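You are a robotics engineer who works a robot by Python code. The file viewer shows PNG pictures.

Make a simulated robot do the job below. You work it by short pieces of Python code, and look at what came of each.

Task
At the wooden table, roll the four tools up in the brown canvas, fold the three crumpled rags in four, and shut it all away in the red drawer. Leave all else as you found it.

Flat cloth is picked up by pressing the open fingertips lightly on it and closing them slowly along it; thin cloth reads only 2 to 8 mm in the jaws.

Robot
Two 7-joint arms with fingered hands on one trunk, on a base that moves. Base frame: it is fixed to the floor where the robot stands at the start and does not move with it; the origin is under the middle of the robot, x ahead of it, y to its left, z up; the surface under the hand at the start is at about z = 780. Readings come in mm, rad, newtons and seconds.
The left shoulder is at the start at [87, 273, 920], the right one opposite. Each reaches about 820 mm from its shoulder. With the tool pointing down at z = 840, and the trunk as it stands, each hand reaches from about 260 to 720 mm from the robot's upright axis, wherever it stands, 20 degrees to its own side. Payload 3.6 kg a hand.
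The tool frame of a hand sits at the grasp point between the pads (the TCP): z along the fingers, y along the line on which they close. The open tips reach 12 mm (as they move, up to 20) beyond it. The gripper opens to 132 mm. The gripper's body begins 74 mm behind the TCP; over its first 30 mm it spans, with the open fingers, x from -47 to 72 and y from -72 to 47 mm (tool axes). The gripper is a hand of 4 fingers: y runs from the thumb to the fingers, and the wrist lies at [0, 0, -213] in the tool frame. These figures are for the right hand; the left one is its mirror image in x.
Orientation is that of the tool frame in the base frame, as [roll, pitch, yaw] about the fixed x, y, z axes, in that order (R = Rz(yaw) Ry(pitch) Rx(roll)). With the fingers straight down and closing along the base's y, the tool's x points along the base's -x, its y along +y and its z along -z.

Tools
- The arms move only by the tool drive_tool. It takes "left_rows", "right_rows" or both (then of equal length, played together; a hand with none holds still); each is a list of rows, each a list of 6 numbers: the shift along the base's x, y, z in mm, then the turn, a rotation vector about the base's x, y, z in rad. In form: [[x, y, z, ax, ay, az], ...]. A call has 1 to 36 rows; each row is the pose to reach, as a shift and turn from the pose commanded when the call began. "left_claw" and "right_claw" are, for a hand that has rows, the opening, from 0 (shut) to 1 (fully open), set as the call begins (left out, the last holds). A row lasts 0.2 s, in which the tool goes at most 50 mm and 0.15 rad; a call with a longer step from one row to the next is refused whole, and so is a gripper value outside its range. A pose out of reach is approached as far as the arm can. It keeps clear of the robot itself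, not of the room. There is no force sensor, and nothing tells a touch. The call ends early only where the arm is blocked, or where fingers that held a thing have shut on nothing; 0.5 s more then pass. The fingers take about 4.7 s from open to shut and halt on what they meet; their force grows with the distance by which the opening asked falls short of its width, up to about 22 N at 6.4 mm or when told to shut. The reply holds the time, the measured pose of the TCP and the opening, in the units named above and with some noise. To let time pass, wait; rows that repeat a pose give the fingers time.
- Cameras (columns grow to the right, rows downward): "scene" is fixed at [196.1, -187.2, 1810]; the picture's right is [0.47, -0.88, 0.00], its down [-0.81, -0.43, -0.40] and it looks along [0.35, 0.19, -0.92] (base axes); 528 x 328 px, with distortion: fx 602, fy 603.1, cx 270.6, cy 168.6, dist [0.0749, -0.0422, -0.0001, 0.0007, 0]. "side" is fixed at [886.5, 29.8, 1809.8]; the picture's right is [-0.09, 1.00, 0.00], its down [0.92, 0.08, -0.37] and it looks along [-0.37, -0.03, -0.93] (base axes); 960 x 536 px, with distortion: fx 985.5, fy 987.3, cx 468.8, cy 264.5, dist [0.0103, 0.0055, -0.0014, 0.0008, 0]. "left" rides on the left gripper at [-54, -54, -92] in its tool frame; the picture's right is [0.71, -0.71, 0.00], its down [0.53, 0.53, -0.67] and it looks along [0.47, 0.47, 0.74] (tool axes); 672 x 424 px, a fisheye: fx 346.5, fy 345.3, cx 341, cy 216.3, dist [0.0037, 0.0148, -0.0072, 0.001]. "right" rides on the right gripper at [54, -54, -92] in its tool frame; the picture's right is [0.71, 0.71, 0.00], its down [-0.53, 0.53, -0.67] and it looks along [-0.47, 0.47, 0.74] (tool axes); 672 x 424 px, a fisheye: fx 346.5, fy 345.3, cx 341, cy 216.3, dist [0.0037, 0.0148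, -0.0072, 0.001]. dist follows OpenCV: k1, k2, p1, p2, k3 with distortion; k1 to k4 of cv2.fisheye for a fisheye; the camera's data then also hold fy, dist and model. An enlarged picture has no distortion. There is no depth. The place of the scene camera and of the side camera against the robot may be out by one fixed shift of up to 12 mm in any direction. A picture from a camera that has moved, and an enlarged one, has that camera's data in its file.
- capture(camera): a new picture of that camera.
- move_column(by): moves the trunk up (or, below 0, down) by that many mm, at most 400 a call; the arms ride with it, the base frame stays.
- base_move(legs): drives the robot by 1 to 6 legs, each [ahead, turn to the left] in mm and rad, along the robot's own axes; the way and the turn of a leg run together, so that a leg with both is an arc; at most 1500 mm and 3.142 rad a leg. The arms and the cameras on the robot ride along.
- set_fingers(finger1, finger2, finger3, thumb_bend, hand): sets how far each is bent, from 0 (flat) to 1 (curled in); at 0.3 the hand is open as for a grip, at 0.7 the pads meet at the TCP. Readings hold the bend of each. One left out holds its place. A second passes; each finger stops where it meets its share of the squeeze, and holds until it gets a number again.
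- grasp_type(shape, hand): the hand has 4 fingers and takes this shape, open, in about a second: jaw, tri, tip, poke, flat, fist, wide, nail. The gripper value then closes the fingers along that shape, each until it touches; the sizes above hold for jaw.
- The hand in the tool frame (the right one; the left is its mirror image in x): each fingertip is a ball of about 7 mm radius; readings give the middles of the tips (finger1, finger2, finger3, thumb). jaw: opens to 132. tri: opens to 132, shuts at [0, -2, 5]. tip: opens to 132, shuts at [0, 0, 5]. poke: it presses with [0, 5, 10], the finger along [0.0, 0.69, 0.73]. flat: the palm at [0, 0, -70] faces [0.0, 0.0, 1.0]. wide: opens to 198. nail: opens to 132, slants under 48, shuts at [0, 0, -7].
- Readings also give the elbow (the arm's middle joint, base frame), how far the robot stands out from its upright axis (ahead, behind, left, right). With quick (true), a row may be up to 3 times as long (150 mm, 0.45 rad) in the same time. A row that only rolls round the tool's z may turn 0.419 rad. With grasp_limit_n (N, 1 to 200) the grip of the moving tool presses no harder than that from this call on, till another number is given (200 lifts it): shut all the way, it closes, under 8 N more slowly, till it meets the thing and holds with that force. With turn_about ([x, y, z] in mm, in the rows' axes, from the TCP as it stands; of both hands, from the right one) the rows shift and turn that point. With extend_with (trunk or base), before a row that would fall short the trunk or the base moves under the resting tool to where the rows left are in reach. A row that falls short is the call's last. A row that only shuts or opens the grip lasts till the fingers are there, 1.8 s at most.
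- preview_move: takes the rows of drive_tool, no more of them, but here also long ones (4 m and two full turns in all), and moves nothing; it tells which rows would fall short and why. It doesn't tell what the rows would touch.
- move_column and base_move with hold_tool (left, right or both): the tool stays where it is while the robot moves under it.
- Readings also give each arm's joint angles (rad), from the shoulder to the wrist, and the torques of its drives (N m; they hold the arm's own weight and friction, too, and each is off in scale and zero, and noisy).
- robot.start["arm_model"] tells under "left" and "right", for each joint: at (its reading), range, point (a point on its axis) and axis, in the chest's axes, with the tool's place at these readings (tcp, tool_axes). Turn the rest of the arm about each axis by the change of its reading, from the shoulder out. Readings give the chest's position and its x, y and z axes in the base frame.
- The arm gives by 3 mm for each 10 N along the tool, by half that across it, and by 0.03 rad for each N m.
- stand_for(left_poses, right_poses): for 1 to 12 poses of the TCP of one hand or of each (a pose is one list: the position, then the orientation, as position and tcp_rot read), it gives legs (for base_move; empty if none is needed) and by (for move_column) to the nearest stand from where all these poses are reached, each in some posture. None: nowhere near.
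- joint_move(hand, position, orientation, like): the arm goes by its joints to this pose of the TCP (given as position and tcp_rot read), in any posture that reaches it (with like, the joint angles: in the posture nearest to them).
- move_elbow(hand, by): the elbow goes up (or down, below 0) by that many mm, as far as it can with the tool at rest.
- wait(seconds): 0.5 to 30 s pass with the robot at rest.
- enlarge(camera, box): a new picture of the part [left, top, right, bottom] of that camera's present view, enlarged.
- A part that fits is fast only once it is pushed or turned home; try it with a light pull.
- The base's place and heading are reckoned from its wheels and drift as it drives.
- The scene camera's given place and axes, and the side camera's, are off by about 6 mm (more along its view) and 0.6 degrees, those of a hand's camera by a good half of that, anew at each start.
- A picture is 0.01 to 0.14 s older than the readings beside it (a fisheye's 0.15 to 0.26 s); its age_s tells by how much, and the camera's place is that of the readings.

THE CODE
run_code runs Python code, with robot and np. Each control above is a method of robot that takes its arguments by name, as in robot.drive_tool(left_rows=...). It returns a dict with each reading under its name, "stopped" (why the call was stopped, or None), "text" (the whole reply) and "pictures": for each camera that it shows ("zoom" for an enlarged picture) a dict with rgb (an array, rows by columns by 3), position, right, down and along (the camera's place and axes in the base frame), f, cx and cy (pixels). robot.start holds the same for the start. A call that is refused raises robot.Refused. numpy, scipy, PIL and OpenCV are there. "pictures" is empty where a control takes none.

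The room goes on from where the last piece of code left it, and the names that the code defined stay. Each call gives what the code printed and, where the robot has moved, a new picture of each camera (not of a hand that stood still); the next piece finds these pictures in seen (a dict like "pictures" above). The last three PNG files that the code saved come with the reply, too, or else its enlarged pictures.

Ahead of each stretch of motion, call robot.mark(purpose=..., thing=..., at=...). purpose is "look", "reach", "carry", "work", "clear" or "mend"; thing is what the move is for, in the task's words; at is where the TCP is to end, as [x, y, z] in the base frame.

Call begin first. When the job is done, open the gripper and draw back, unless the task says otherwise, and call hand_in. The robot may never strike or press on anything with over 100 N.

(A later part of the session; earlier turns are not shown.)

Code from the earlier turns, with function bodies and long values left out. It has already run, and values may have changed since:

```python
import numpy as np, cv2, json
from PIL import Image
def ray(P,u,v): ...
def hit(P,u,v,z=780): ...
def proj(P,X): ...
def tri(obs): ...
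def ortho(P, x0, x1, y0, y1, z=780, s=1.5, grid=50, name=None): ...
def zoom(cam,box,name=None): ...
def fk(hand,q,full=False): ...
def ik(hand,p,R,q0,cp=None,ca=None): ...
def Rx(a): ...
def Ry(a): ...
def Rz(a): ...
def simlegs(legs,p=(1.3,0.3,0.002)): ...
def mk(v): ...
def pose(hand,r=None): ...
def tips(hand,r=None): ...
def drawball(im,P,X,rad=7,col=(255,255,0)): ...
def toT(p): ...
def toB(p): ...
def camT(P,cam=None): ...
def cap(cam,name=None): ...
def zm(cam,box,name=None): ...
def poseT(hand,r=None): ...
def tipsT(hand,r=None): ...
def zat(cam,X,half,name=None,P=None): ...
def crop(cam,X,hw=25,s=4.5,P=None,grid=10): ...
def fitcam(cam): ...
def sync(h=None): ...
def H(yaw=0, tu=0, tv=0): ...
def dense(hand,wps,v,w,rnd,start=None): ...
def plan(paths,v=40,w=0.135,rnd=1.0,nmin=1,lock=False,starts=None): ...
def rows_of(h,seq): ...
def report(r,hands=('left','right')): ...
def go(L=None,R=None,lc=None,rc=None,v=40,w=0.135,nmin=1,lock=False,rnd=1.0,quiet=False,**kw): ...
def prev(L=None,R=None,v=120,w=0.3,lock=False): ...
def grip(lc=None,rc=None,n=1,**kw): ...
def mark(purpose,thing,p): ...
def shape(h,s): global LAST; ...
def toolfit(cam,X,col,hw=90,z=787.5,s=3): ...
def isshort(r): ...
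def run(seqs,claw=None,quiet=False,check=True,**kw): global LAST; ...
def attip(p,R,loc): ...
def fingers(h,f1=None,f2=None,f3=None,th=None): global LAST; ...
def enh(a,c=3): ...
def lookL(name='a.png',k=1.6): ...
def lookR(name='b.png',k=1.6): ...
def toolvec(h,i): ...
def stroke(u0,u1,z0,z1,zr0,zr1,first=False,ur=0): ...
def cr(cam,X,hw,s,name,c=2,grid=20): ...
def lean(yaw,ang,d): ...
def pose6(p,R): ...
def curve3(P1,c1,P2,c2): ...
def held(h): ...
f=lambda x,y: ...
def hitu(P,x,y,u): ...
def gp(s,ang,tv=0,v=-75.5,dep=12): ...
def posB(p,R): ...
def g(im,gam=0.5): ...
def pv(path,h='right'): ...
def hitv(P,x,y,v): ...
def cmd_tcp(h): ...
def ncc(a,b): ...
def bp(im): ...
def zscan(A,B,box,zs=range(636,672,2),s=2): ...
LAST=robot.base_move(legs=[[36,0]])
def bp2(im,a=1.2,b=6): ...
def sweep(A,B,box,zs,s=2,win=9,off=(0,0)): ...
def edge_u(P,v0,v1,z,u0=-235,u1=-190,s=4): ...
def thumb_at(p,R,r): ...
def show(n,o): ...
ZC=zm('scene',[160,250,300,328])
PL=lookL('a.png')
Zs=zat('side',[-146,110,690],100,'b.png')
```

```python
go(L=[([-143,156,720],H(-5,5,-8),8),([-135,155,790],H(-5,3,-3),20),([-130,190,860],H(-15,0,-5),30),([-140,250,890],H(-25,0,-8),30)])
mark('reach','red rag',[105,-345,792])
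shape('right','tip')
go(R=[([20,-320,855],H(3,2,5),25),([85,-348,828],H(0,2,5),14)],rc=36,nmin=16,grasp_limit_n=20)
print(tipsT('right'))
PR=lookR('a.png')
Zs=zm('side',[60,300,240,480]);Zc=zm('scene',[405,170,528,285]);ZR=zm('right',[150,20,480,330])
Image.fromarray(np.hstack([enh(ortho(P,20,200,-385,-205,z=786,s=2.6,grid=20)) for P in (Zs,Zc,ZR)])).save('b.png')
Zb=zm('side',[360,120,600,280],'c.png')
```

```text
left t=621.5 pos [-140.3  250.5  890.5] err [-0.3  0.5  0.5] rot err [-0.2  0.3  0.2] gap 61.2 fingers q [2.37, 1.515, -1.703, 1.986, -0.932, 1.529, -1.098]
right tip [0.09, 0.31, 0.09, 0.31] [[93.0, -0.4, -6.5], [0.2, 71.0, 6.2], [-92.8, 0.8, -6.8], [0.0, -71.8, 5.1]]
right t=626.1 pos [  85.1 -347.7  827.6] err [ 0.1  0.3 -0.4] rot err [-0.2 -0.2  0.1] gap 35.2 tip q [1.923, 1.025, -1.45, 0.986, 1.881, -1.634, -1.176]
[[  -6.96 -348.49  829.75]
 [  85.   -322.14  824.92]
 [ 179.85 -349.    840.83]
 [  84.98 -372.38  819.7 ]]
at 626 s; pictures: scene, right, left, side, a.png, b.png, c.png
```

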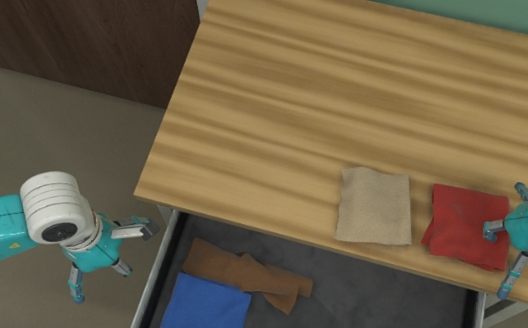

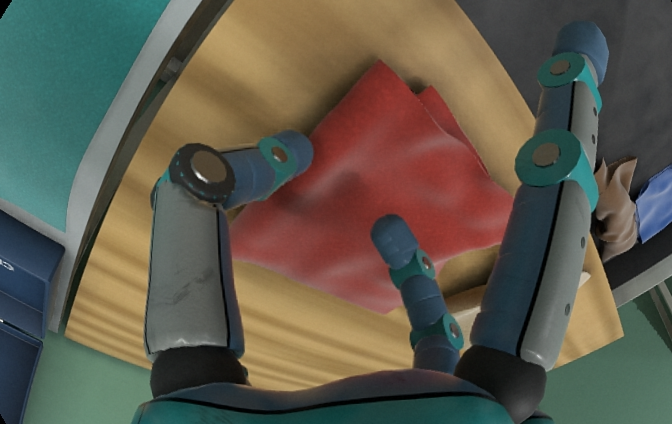

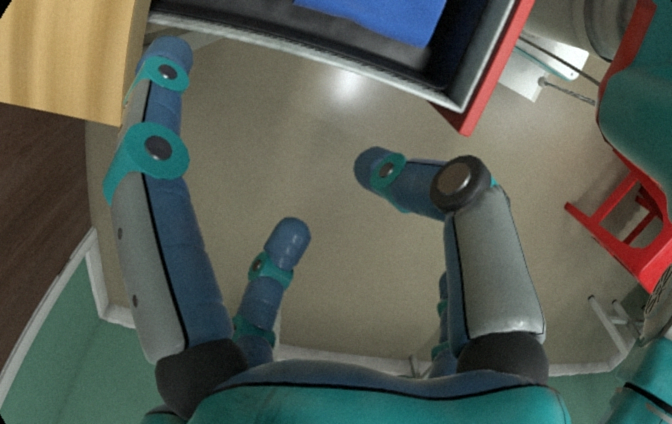

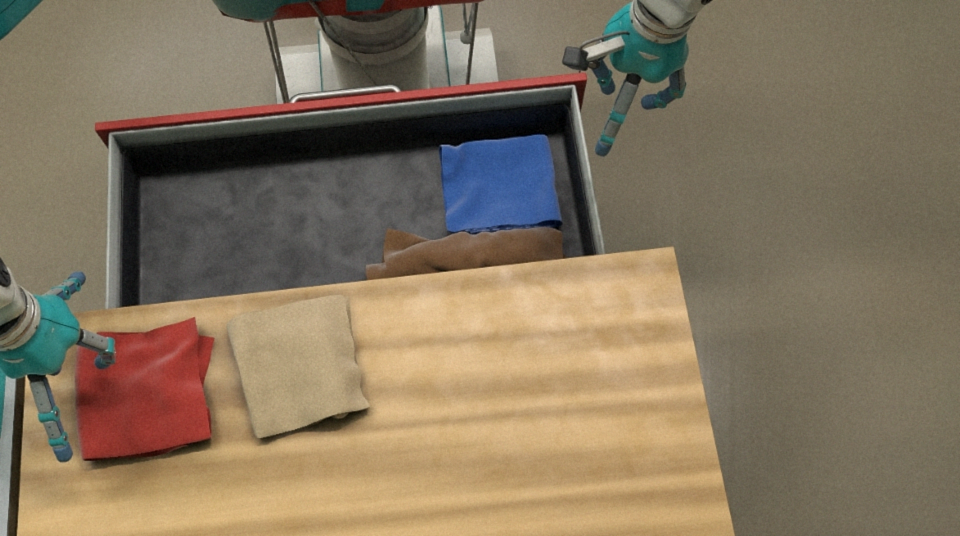

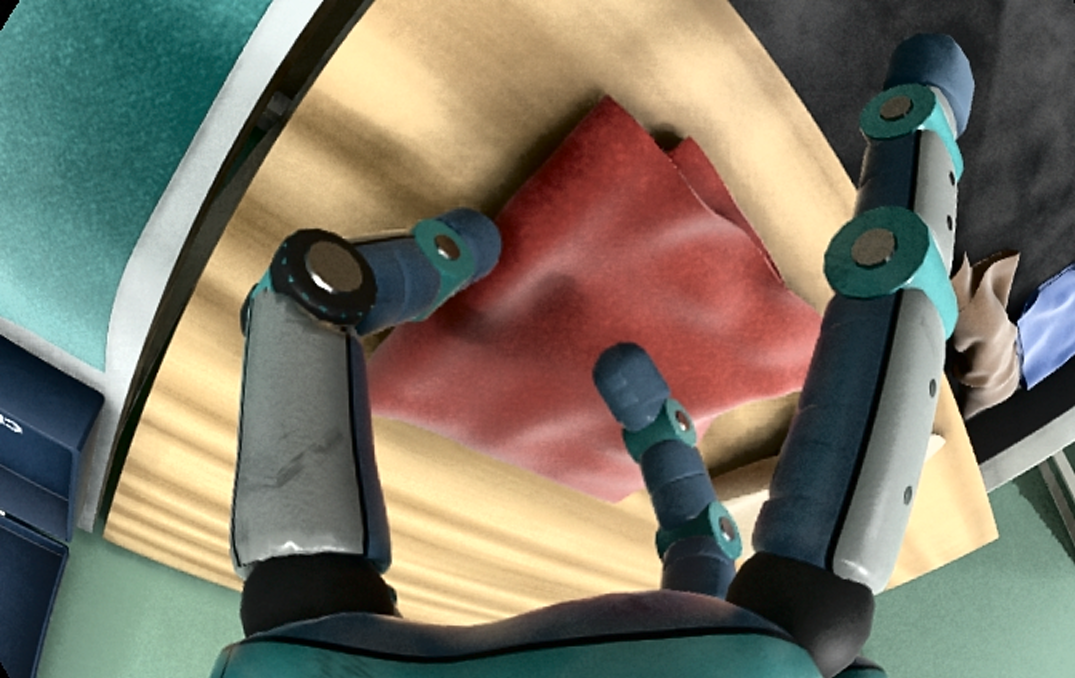

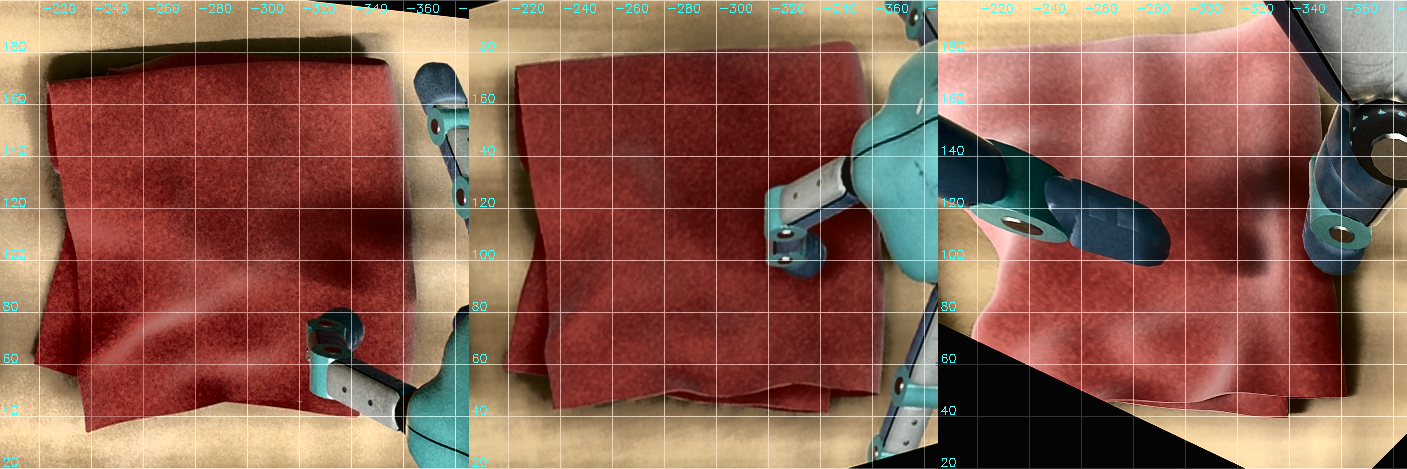

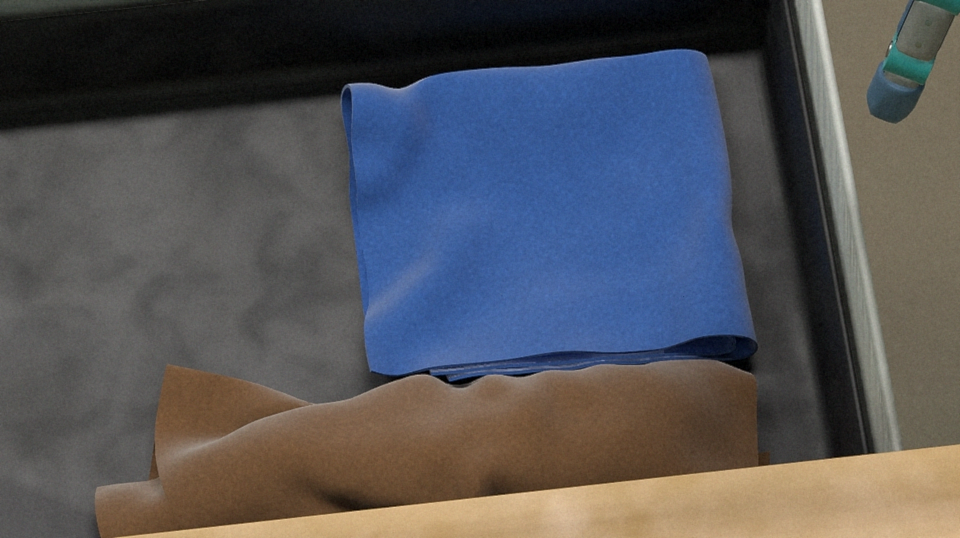

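```python
RR=H(0,0,3)
a=attip([108,-347.5,786],RR,[0,0,5]);b=attip([108,-329,785.8],RR,[0,0,5])
go(R=[(a[0]+[-2,0,14],RR,12),(a[0],RR,5)])
print(tipsT('right'))
PR=lookR('b.png')
go(R=[(b[0],RR,3)],rc=0,nmin=7)
grip(rc=0)
print(tipsT('right'),held('right'))
PR=lookR('a.png');Zs=zm('side',[40,290,260,480],'c.png')
```

```text
right t=627.7 pos [ 108.3 -347.6  793.4] err [0.3 0.2 2.4] rot err [ 0.1  0.1 -0.1] gap 35.8 tip q [1.878, 0.874, -1.464, 0.745, 1.845, -1.648, -1.286]
[[  16.4  -348.08  799.25]
 [ 108.14 -322.18  789.96]
 [ 203.51 -348.85  802.87]
 [ 108.62 -371.5   787.11]]
right t=629.7 pos [ 108.2 -329.3  792.9] err [ 0.2 -0.   2.1] rot err [0. 0. 0.] gap 1.0 tip q [1.895, 0.857, -1.494, 0.77, 1.871, -1.628, -1.246]
right t=630.5 pos [ 108.1 -329.3  792.8] err [ 0.1 -0.   2. ] rot err [ 0.  -0.1  0. ] gap 0.4 tip q [1.895, 0.857, -1.494, 0.771, 1.871, -1.628, -1.244]
[[  23.13 -329.53  792.52]
 [ 107.94 -321.49  789.4 ]
 [ 189.53 -328.59  792.2 ]
 [ 107.65 -334.96  786.49]] 13.8
at 630 s; pictures: scene, right, side, b.png, a.png, c.png
```

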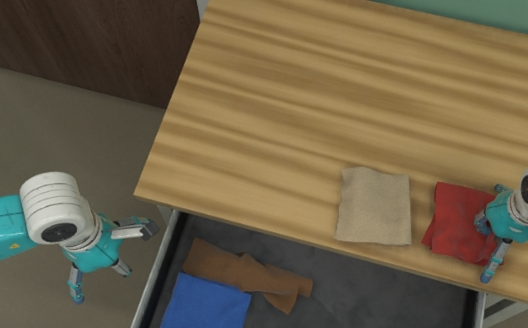

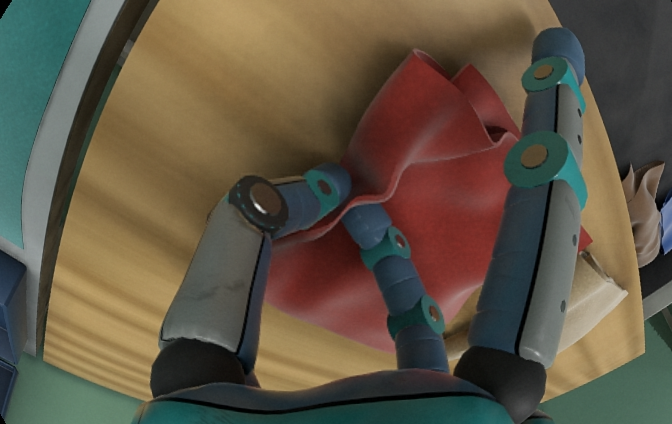

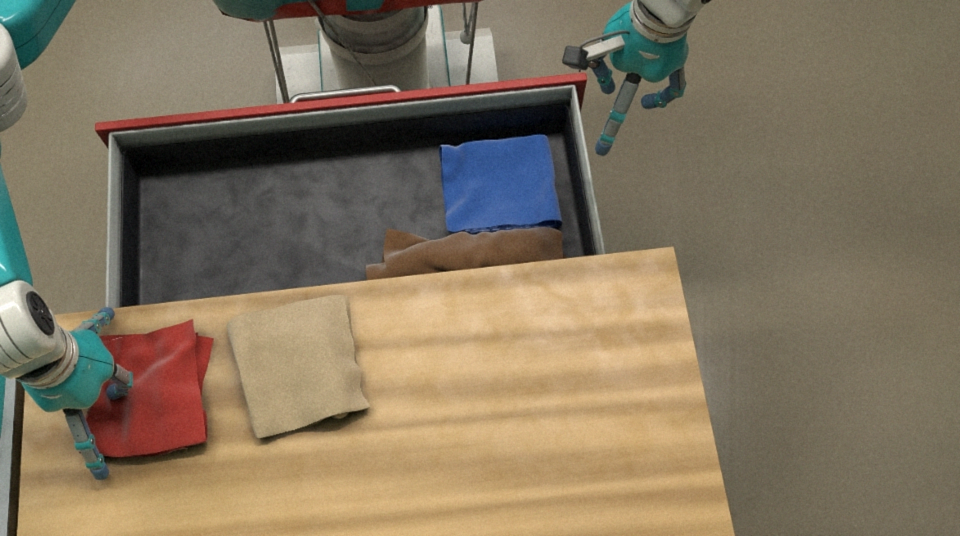

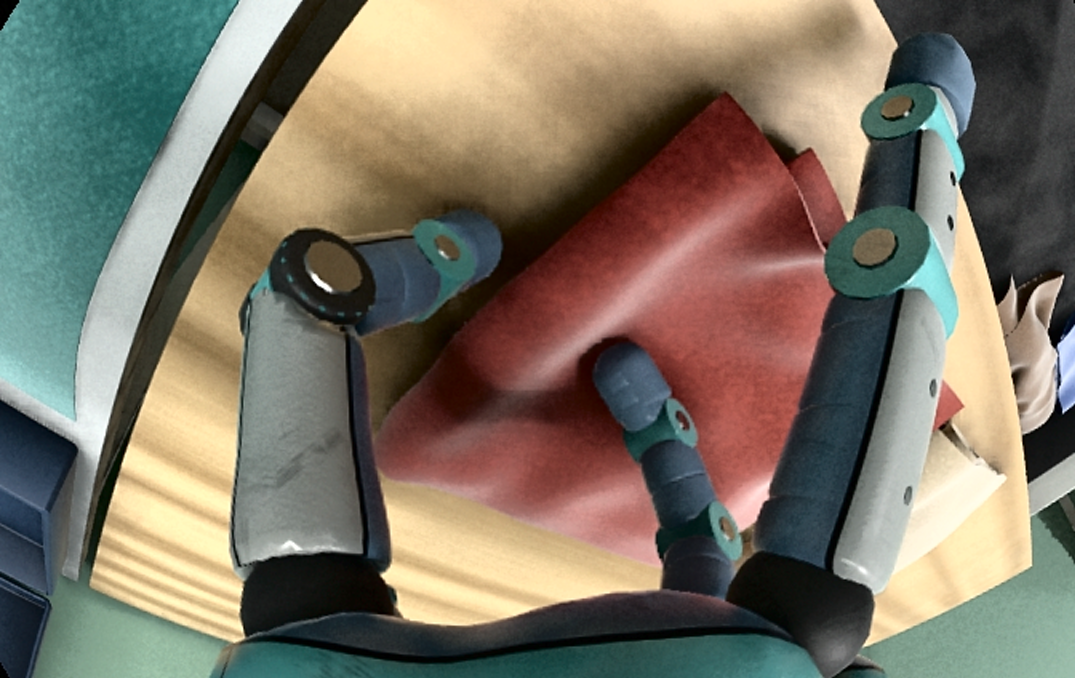

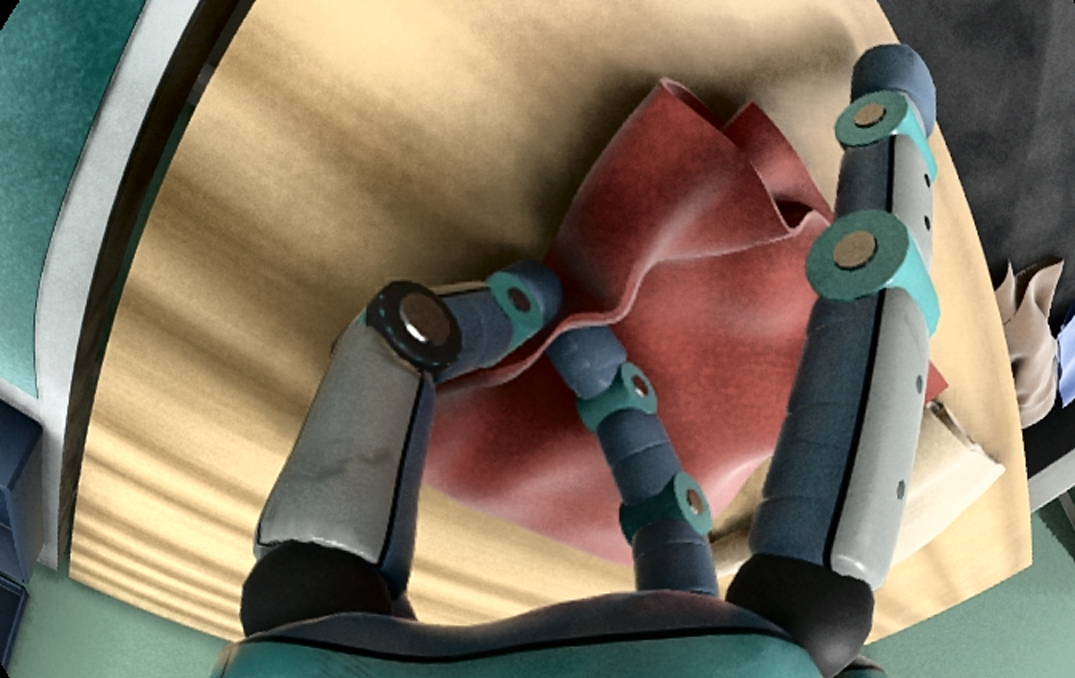

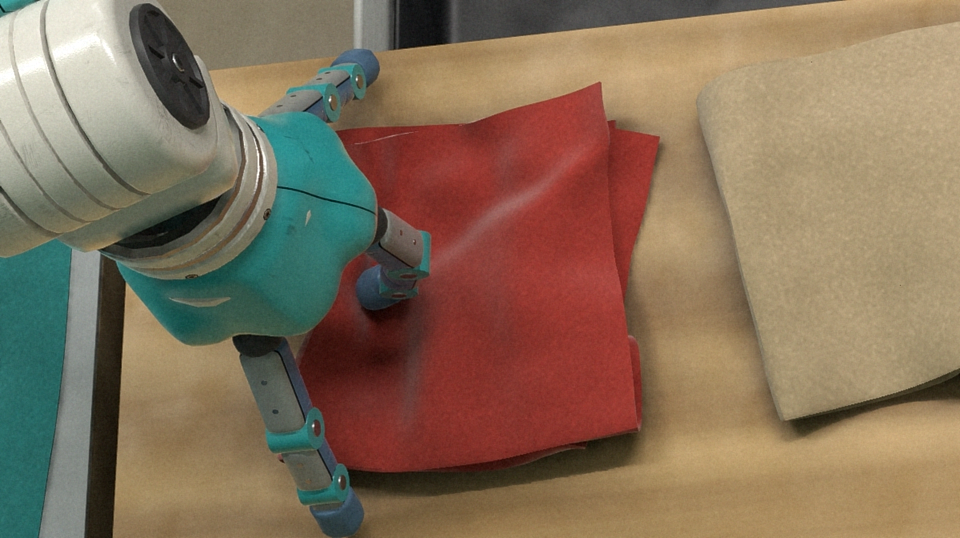

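```python
ZR0=zm('right',[320,30,560,250],'b.png')
mark('carry','red rag',[-115,-285,700])
go(R=[([108,-326,803],RR,5),([106,-312,830],H(0,0,2),8)])
print(held('right'))
PR=lookR('a.png');Zs=zm('side',[40,290,260,480],'c.png')
```

```text
right t=632.4 pos [ 106.1 -312.3  829.3] err [ 0.1 -0.3 -0.7] rot err [ 0.1 -0.2 -0.1] gap 0.2 tip q [1.962, 0.82, -1.478, 0.731, 1.857, -1.7, -1.223]
11.9
at 632 s; pictures: scene, right, side, b.png, a.png, c.png
```

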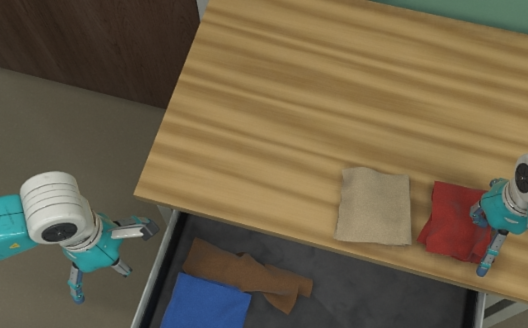

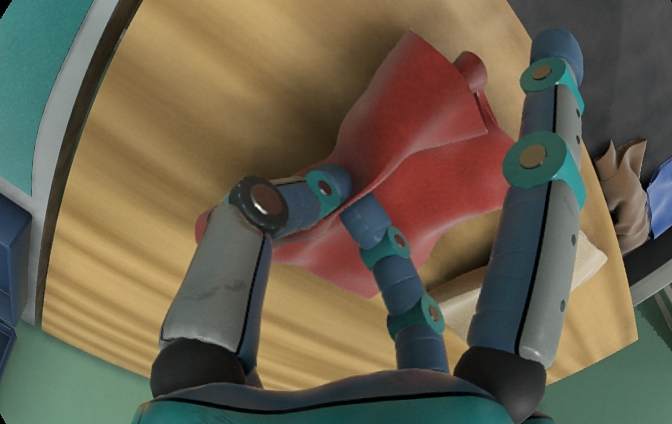

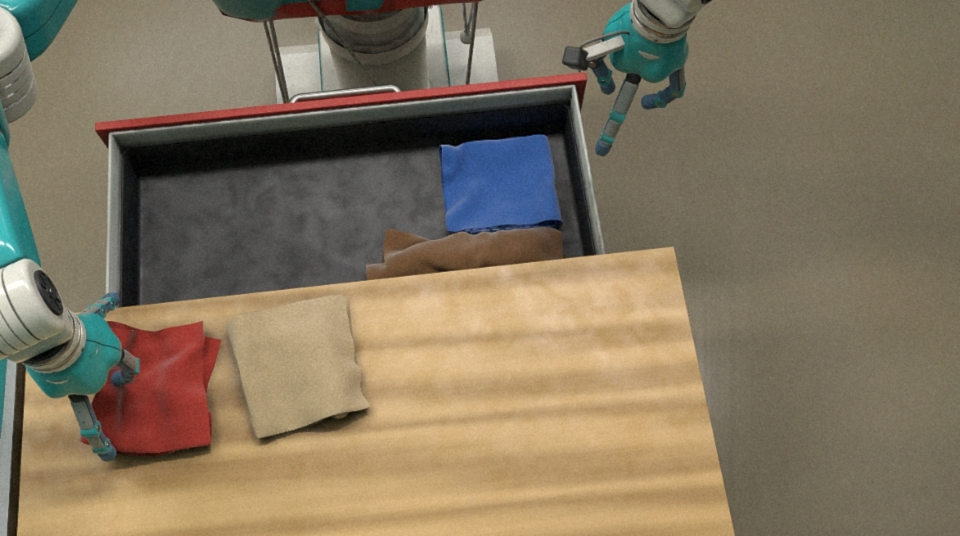

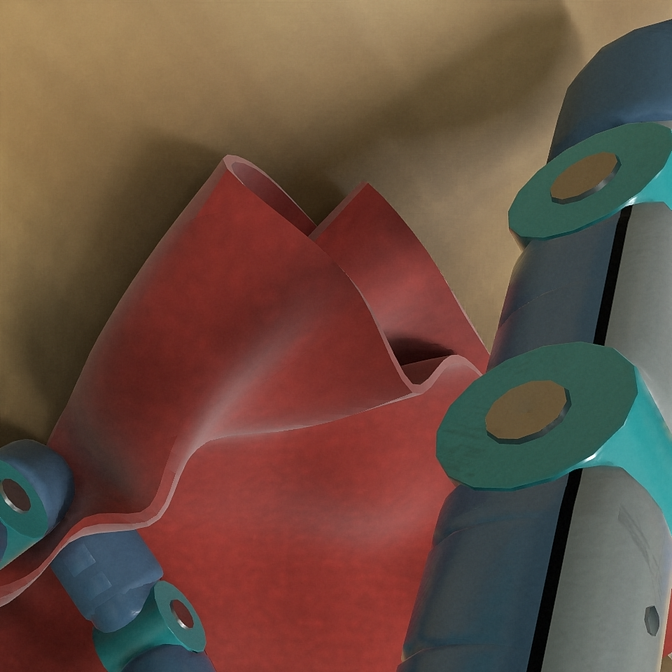

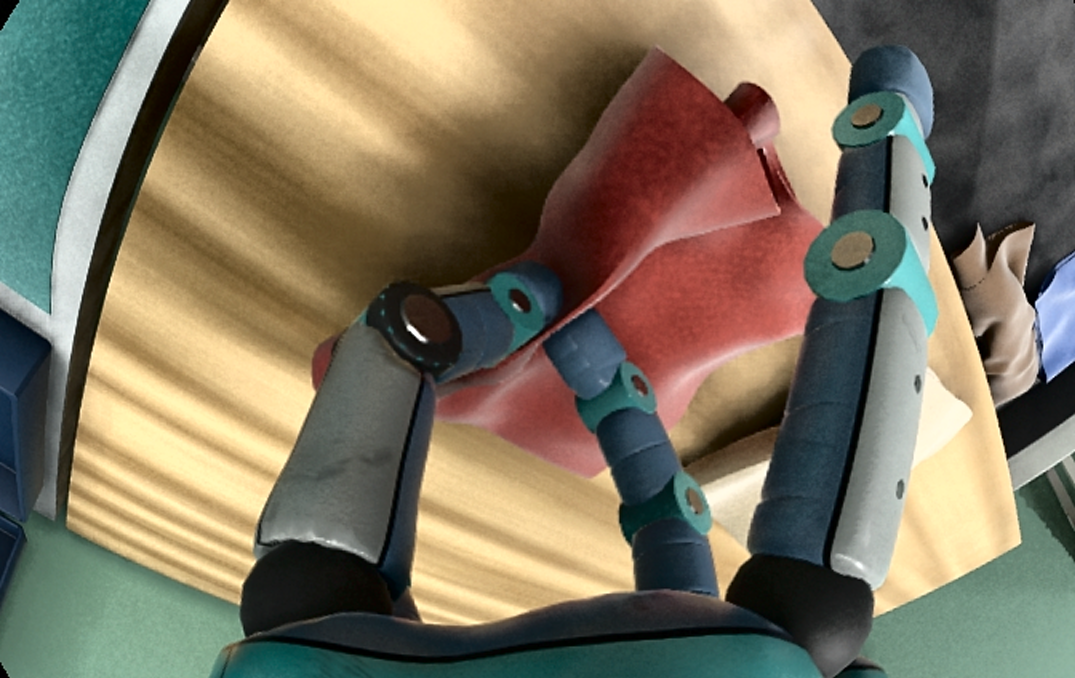

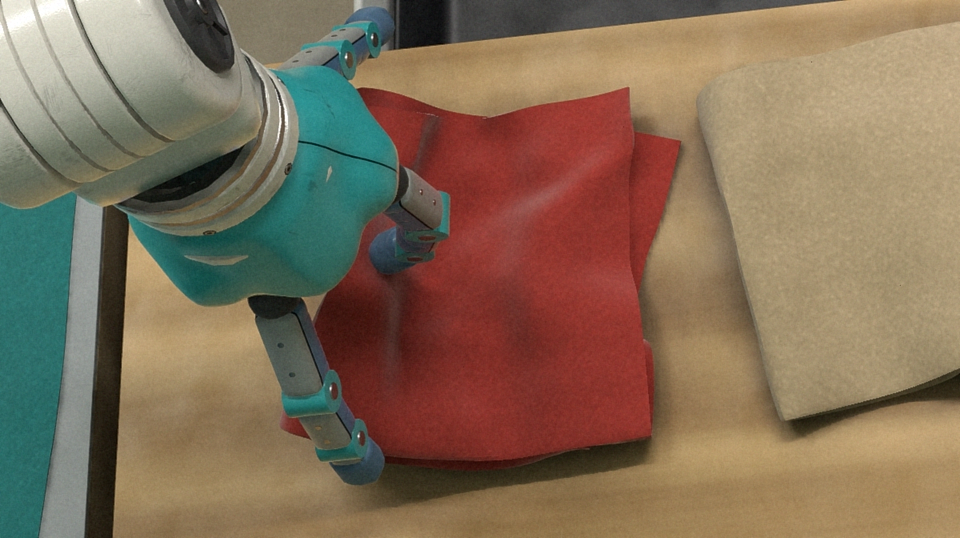

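```python
ZR=zm('right',[370,10,530,170],'a.png')
ZC=zm('scene',[410,175,528,285]);Image.fromarray(cv2.resize(g(ZC['rgb'],0.8),None,fx=2,fy=2,interpolation=cv2.INTER_CUBIC)).save('b.png')
Zs=zm('side',[70,400,180,470],'c.png')
print(LAST['right_fingertips'])
```

```text
[[85.0, -0.2, 0.1], [-0.5, 5.7, 4.0], [-75.0, 0.3, 3.9], [0.5, -6.0, 6.0]]
at 632 s; pictures: a.png, b.png, c.png
```

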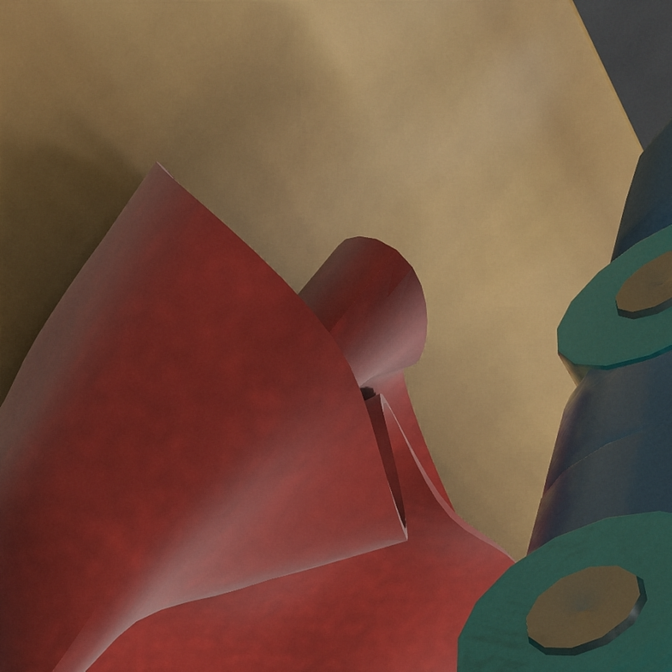

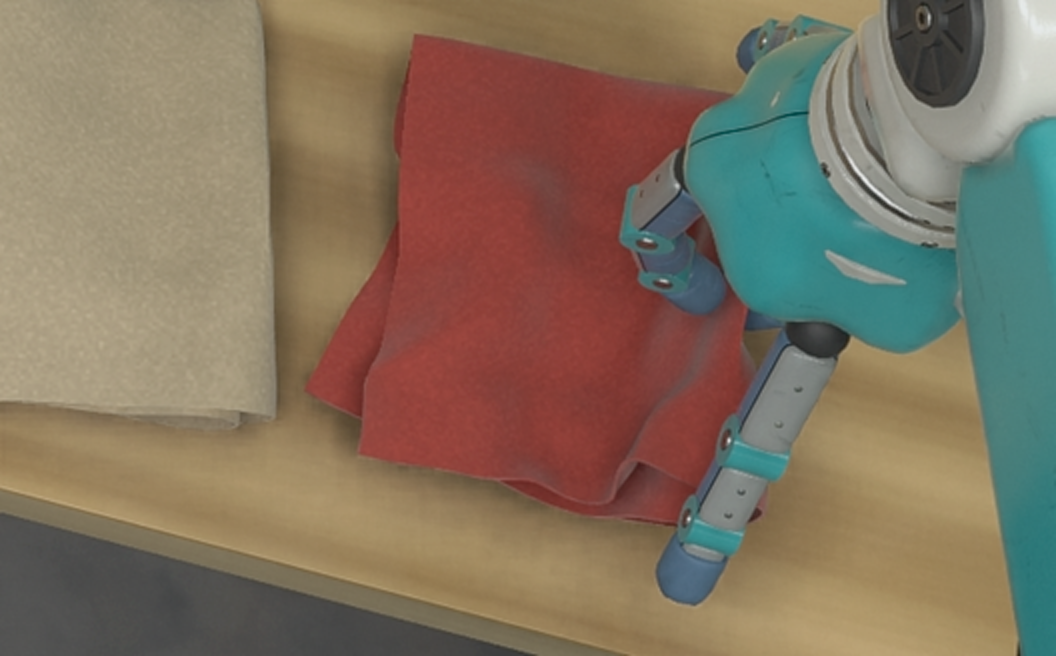

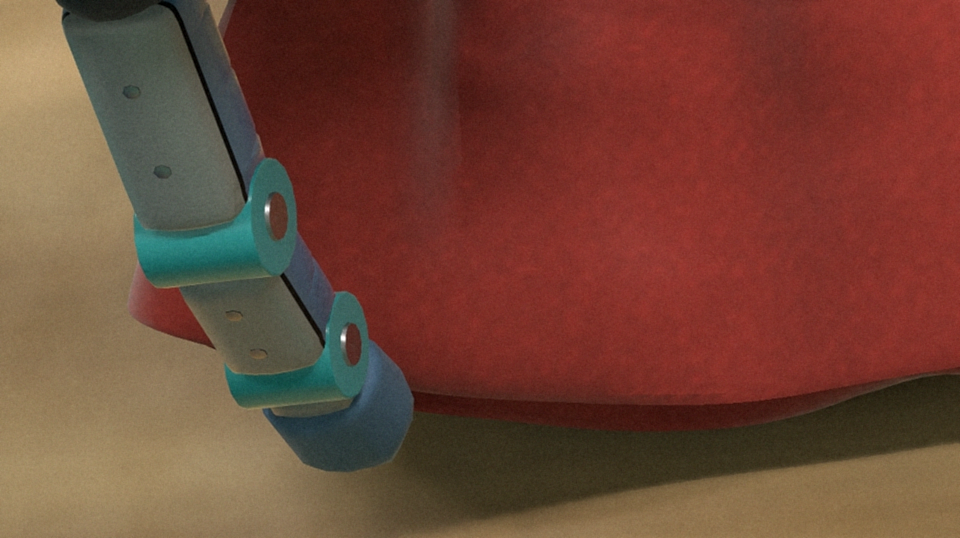

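```python
mark('mend','red rag',[115,-315,792])
a=attip([108,-322,790],H(0,0,0),[0,0,5]);b=attip([108,-338,790.5],H(0,0,0),[0,0,5])
go(R=[([107,-318,810],H(0,0,1),8),(a[0],a[1],6)])
go(R=[(b[0],b[1],3)],rc=32,nmin=6)
go(R=[([112,-330,822],H(0,0,0),9)])
print(tipsT('right'))
PR=lookR('a.png')
Zs=zm('side',[60,300,240,480]);Zc=zm('scene',[405,170,528,285]);ZR=zm('right',[150,20,520,330])
Image.fromarray(np.hstack([enh(ortho(P,20,200,-385,-205,z=786,s=2.6,grid=20)) for P in (Zs,Zc,ZR)])).save('b.png')
```

```text
right t=634.0 pos [ 108.1 -321.6  795. ] err [ 0.1  0.4 -0. ] rot err [0.2 0.  0. ] gap 0.2 tip q [1.904, 0.834, -1.482, 0.782, 1.82, -1.649, -1.211]
right t=635.6 pos [ 108.1 -338.4  795.9] err [ 0.1 -0.4  0.4] rot err [0.2 0.  0. ] gap 36.0 tip q [1.916, 0.857, -1.529, 0.768, 1.855, -1.641, -1.251]
right t=636.9 pos [ 112.4 -330.1  821.2] err [ 0.4 -0.1 -0.8] rot err [0.2 0.  0. ] gap 32.6 tip q [1.958, 0.801, -1.517, 0.66, 1.847, -1.7, -1.288]
[[  16.26 -330.35  829.9 ]
 [ 113.15 -306.95  816.98]
 [ 205.46 -330.53  828.3 ]
 [ 113.08 -352.54  816.42]]
at 637 s; pictures: scene, right, side, a.png, b.png
```

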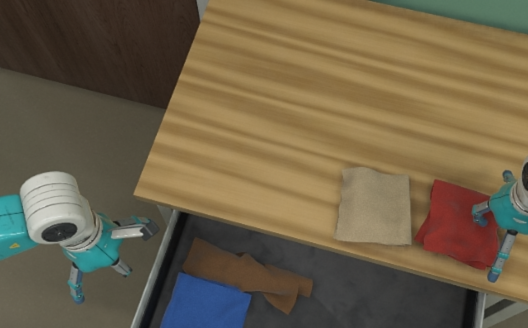

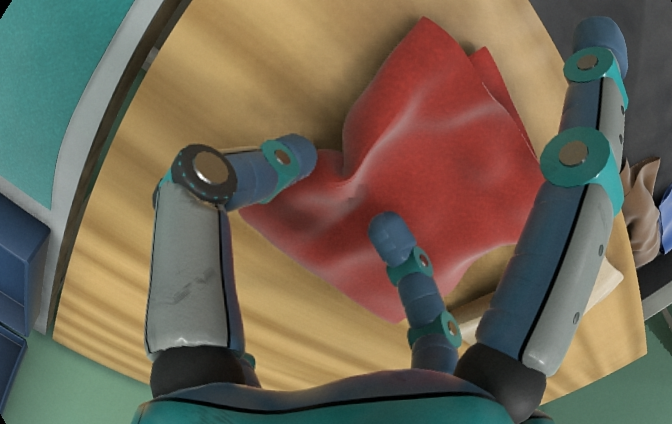

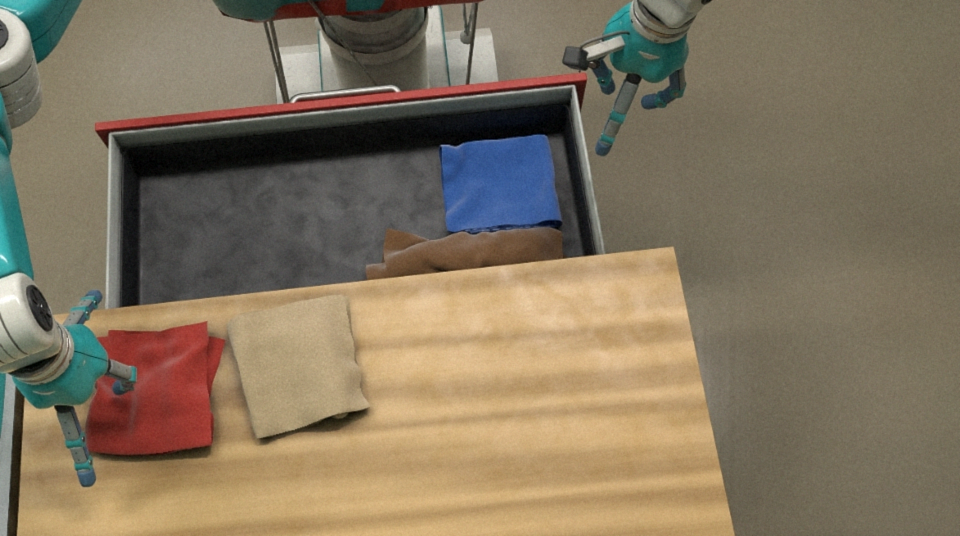

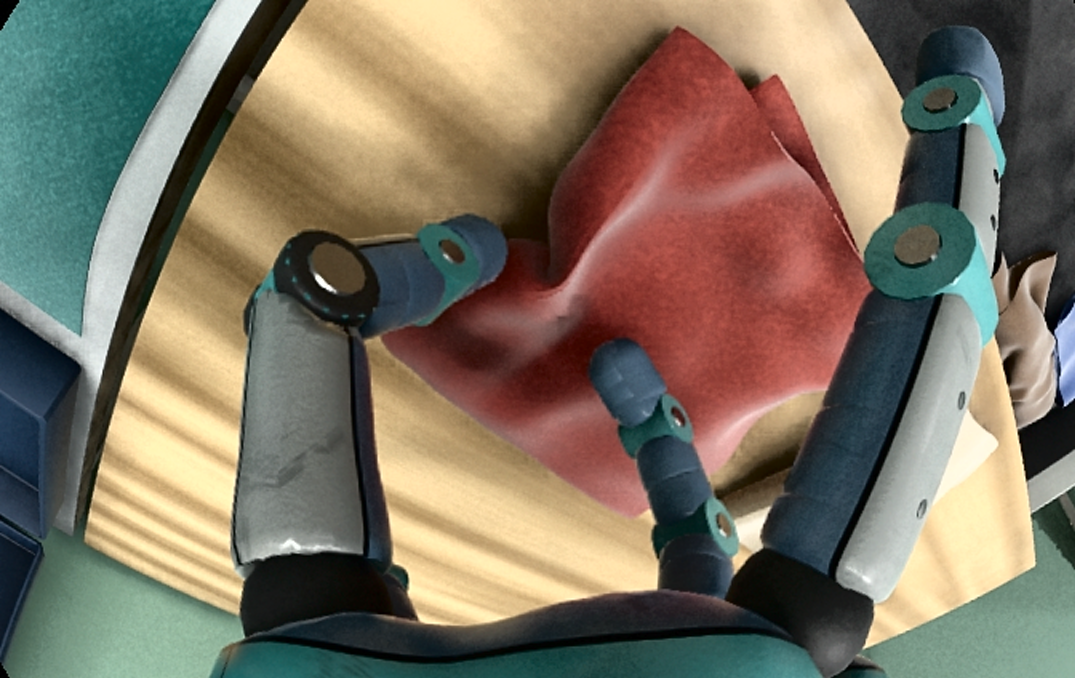

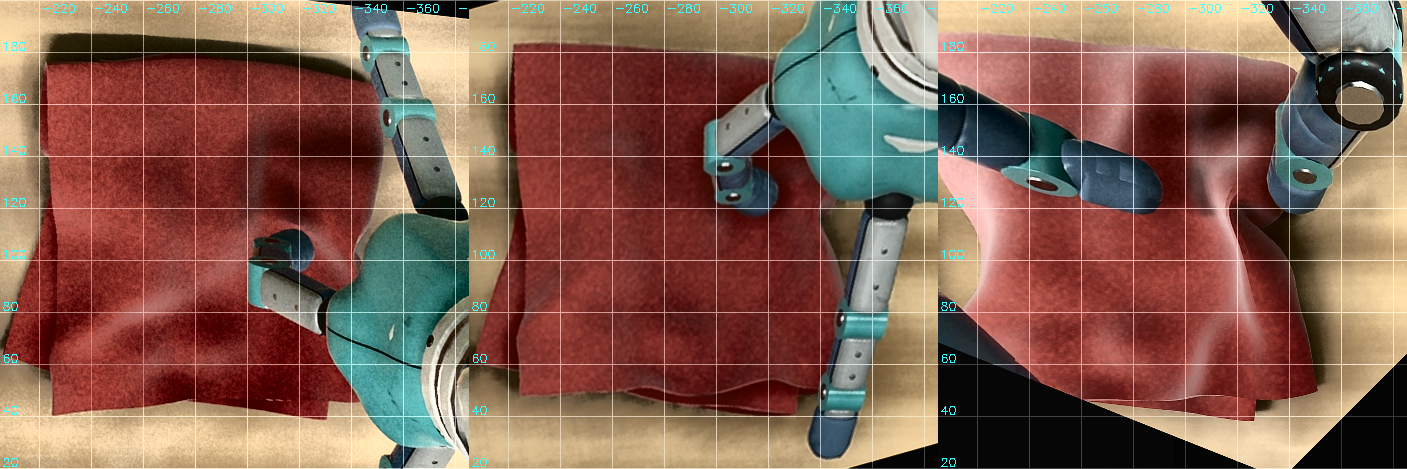

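```python
ZR=zm('right',[280,100,420,230]);Image.fromarray(g(ZR['rgb'],0.7)).save('a.png')
Zs=zm('side',[75,355,165,425]);Image.fromarray(g(Zs['rgb'],0.7)).save('b.png')
Zc=zm('scene',[465,195,528,245]);Image.fromarray(cv2.resize(g(Zc['rgb'],0.7),None,fx=2,fy=2,interpolation=cv2.INTER_CUBIC)).save('c.png')
```

```text
at 637 s; pictures: a.png, b.png, c.png
```

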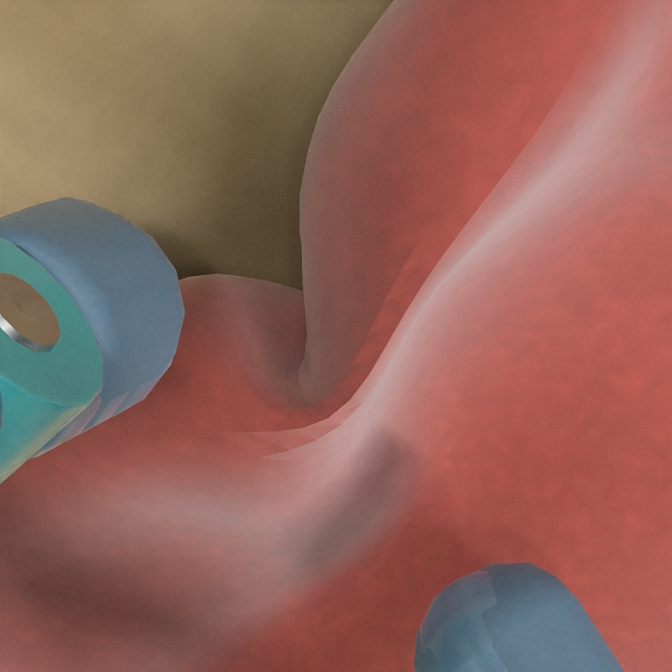

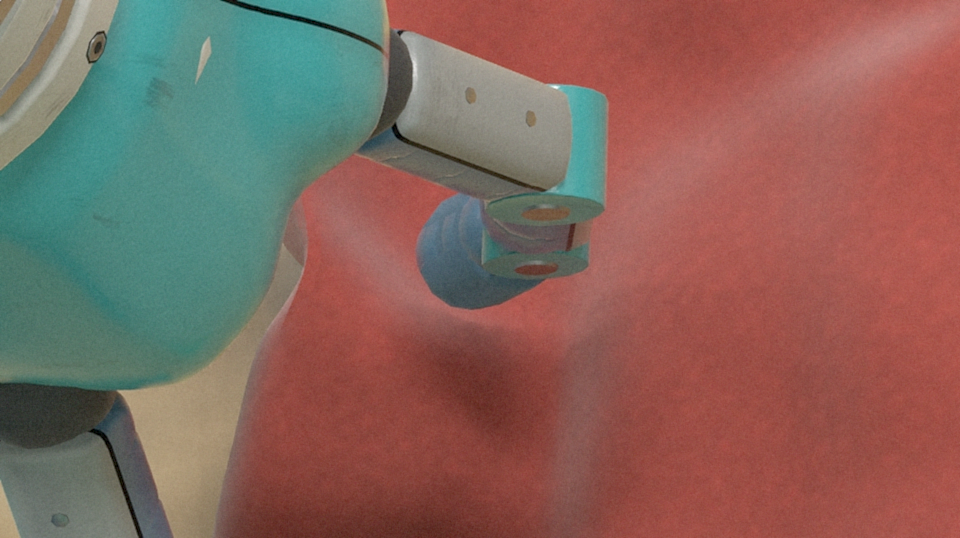

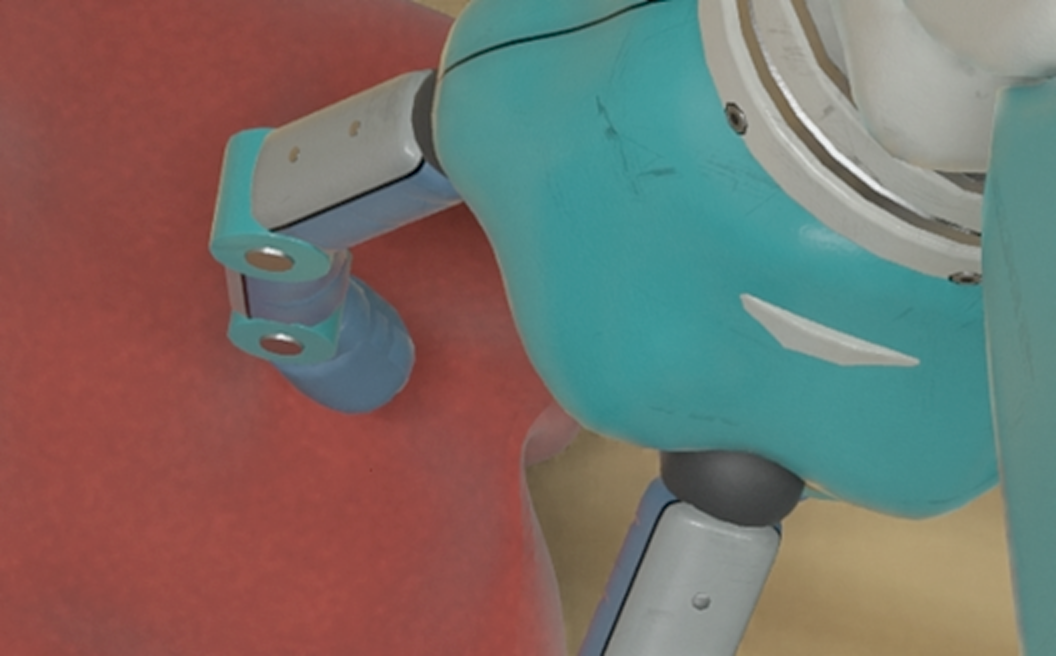

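```python
mark('work','red rag',[36,-303,792])
def tp(u,v,z,yaw):return attip([u,v,z],H(yaw,0,0),[0,0,5])
a=tp(110,-271,787,0)
go(R=[(a[0]+[0,-6,22],a[1],14),(a[0]+[0,0,8],a[1],8),(a[0],a[1],4)],rc=36)
print(tipsT('right'))
path=[]
for f in (0.25,0.5):
    q=tp(110-74*f,-271-32*min(1,f*2),787,-90*f);path.append((q[0],q[1],8))
go(R=path,w=0.09)
print(tipsT('right'))
PR=lookR('a.png');Zs=zm('side',[40,260,280,480],'c.png')
```

```text
right t=638.8 pos [ 110.3 -271.4  796. ] err [ 0.3 -0.4  4. ] rot err [-0.  -0.3 -0.1] gap 36.2 tip q [1.93, 0.737, -1.482, 0.756, 1.82, -1.648, -1.134]
[[  14.18 -271.46  804.22]
 [ 109.58 -246.31  790.68]
 [ 203.38 -272.03  803.57]
 [ 109.6  -295.6   792.41]]
right t=641.0 pos [  73.7 -302.1  795.9] err [0.7 0.9 3.9] rot err [-0.2 -0.3  0.2] gap 35.8 tip q [1.953, 0.955, -1.569, 1.098, 1.894, -1.574, -0.246]
[[   5.28 -234.48  804.02]
 [  91.38 -284.12  790.24]
 [ 139.36 -367.97  803.56]
 [  55.88 -319.61  790.66]]
at 641 s; pictures: scene, right, side, a.png, c.png
```

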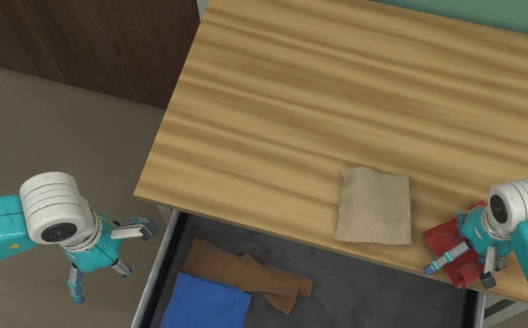

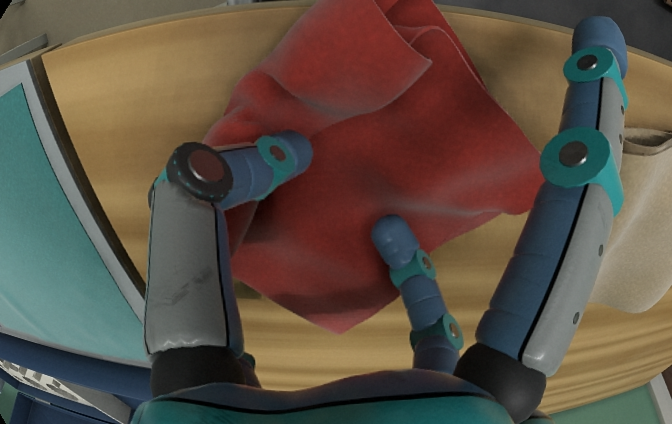

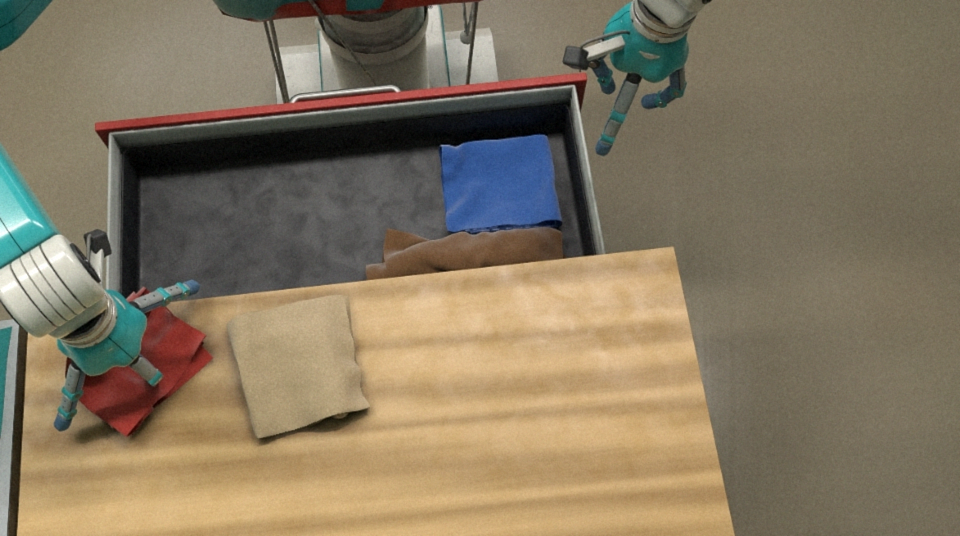

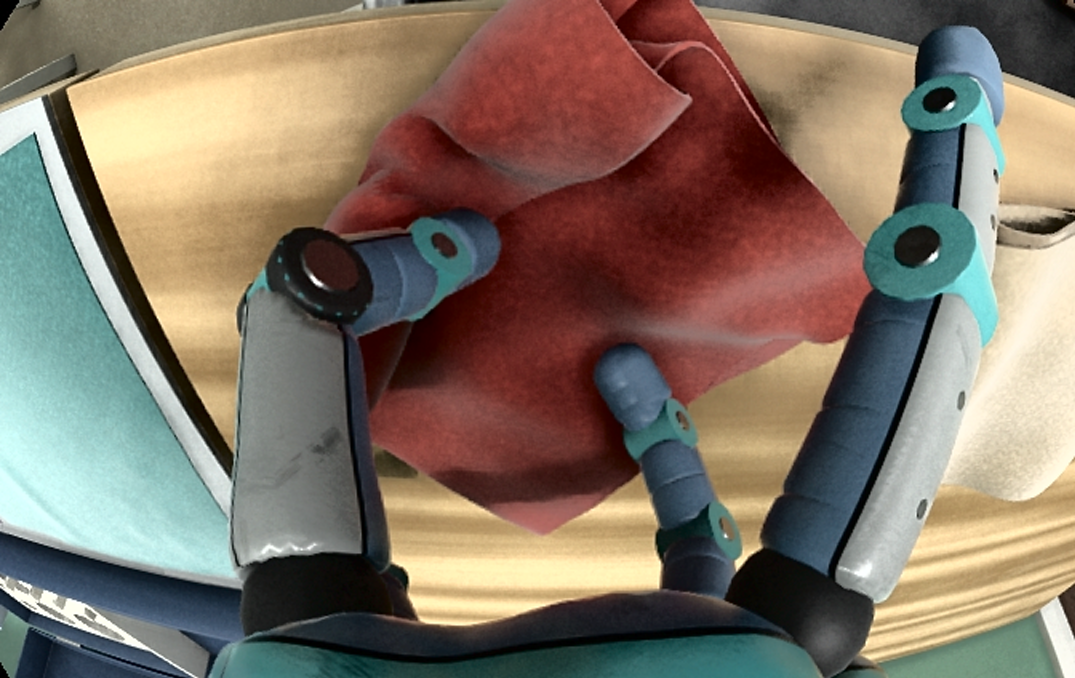

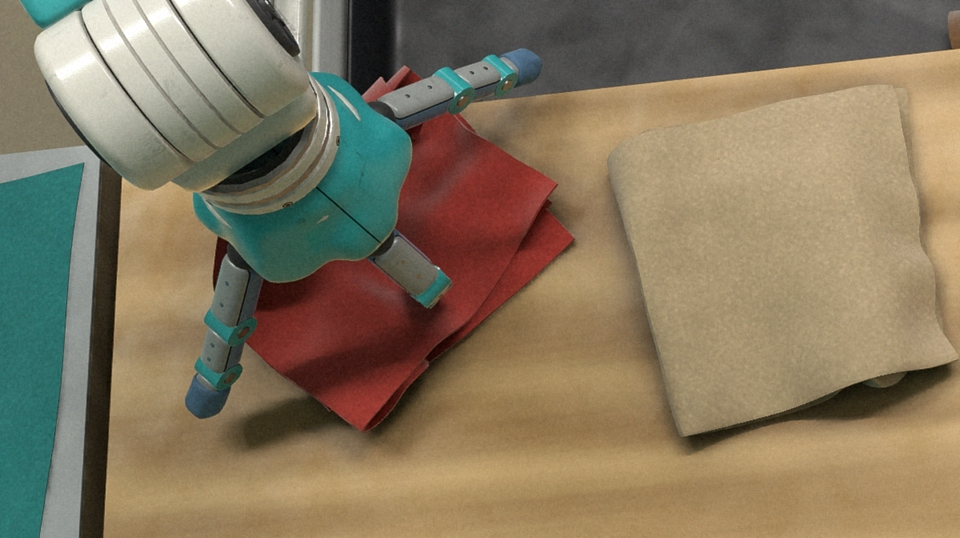

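```python
path=[]
for u,yaw in ((56,-68),(37,-90)):
    q=tp(u,-303,787,yaw);path.append((q[0],q[1],8))
go(R=path,w=0.09,quiet=True)
print(tipsT('right'))
go(R=[([37,-303,812],H(-90,2,0),9),([5,-303,835],H(-90,14,0),14)],w=0.1)
PR=lookR('a.png');Zs=zm('side',[40,240,280,440],'c.png')
Zc=zm('scene',[400,190,528,320]);Image.fromarray(cv2.resize(g(Zc['rgb'],0.8),None,fx=2,fy=2,interpolation=cv2.INTER_CUBIC)).save('b.png')
```

```text
[[  37.91 -207.2   803.31]
 [  62.58 -304.22  789.69]
 [  38.36 -397.41  801.79]
 [  13.88 -303.93  790.11]]
right t=645.1 pos [   5.4 -302.8  835.6] err [0.4 0.2 0.6] rot err [-0.2  0.2  0.1] gap 36.0 tip q [2.108, 1.285, -1.623, 1.726, 1.796, -1.382, 0.864]
at 645 s; pictures: scene, right, side, a.png, c.png, b.png
```

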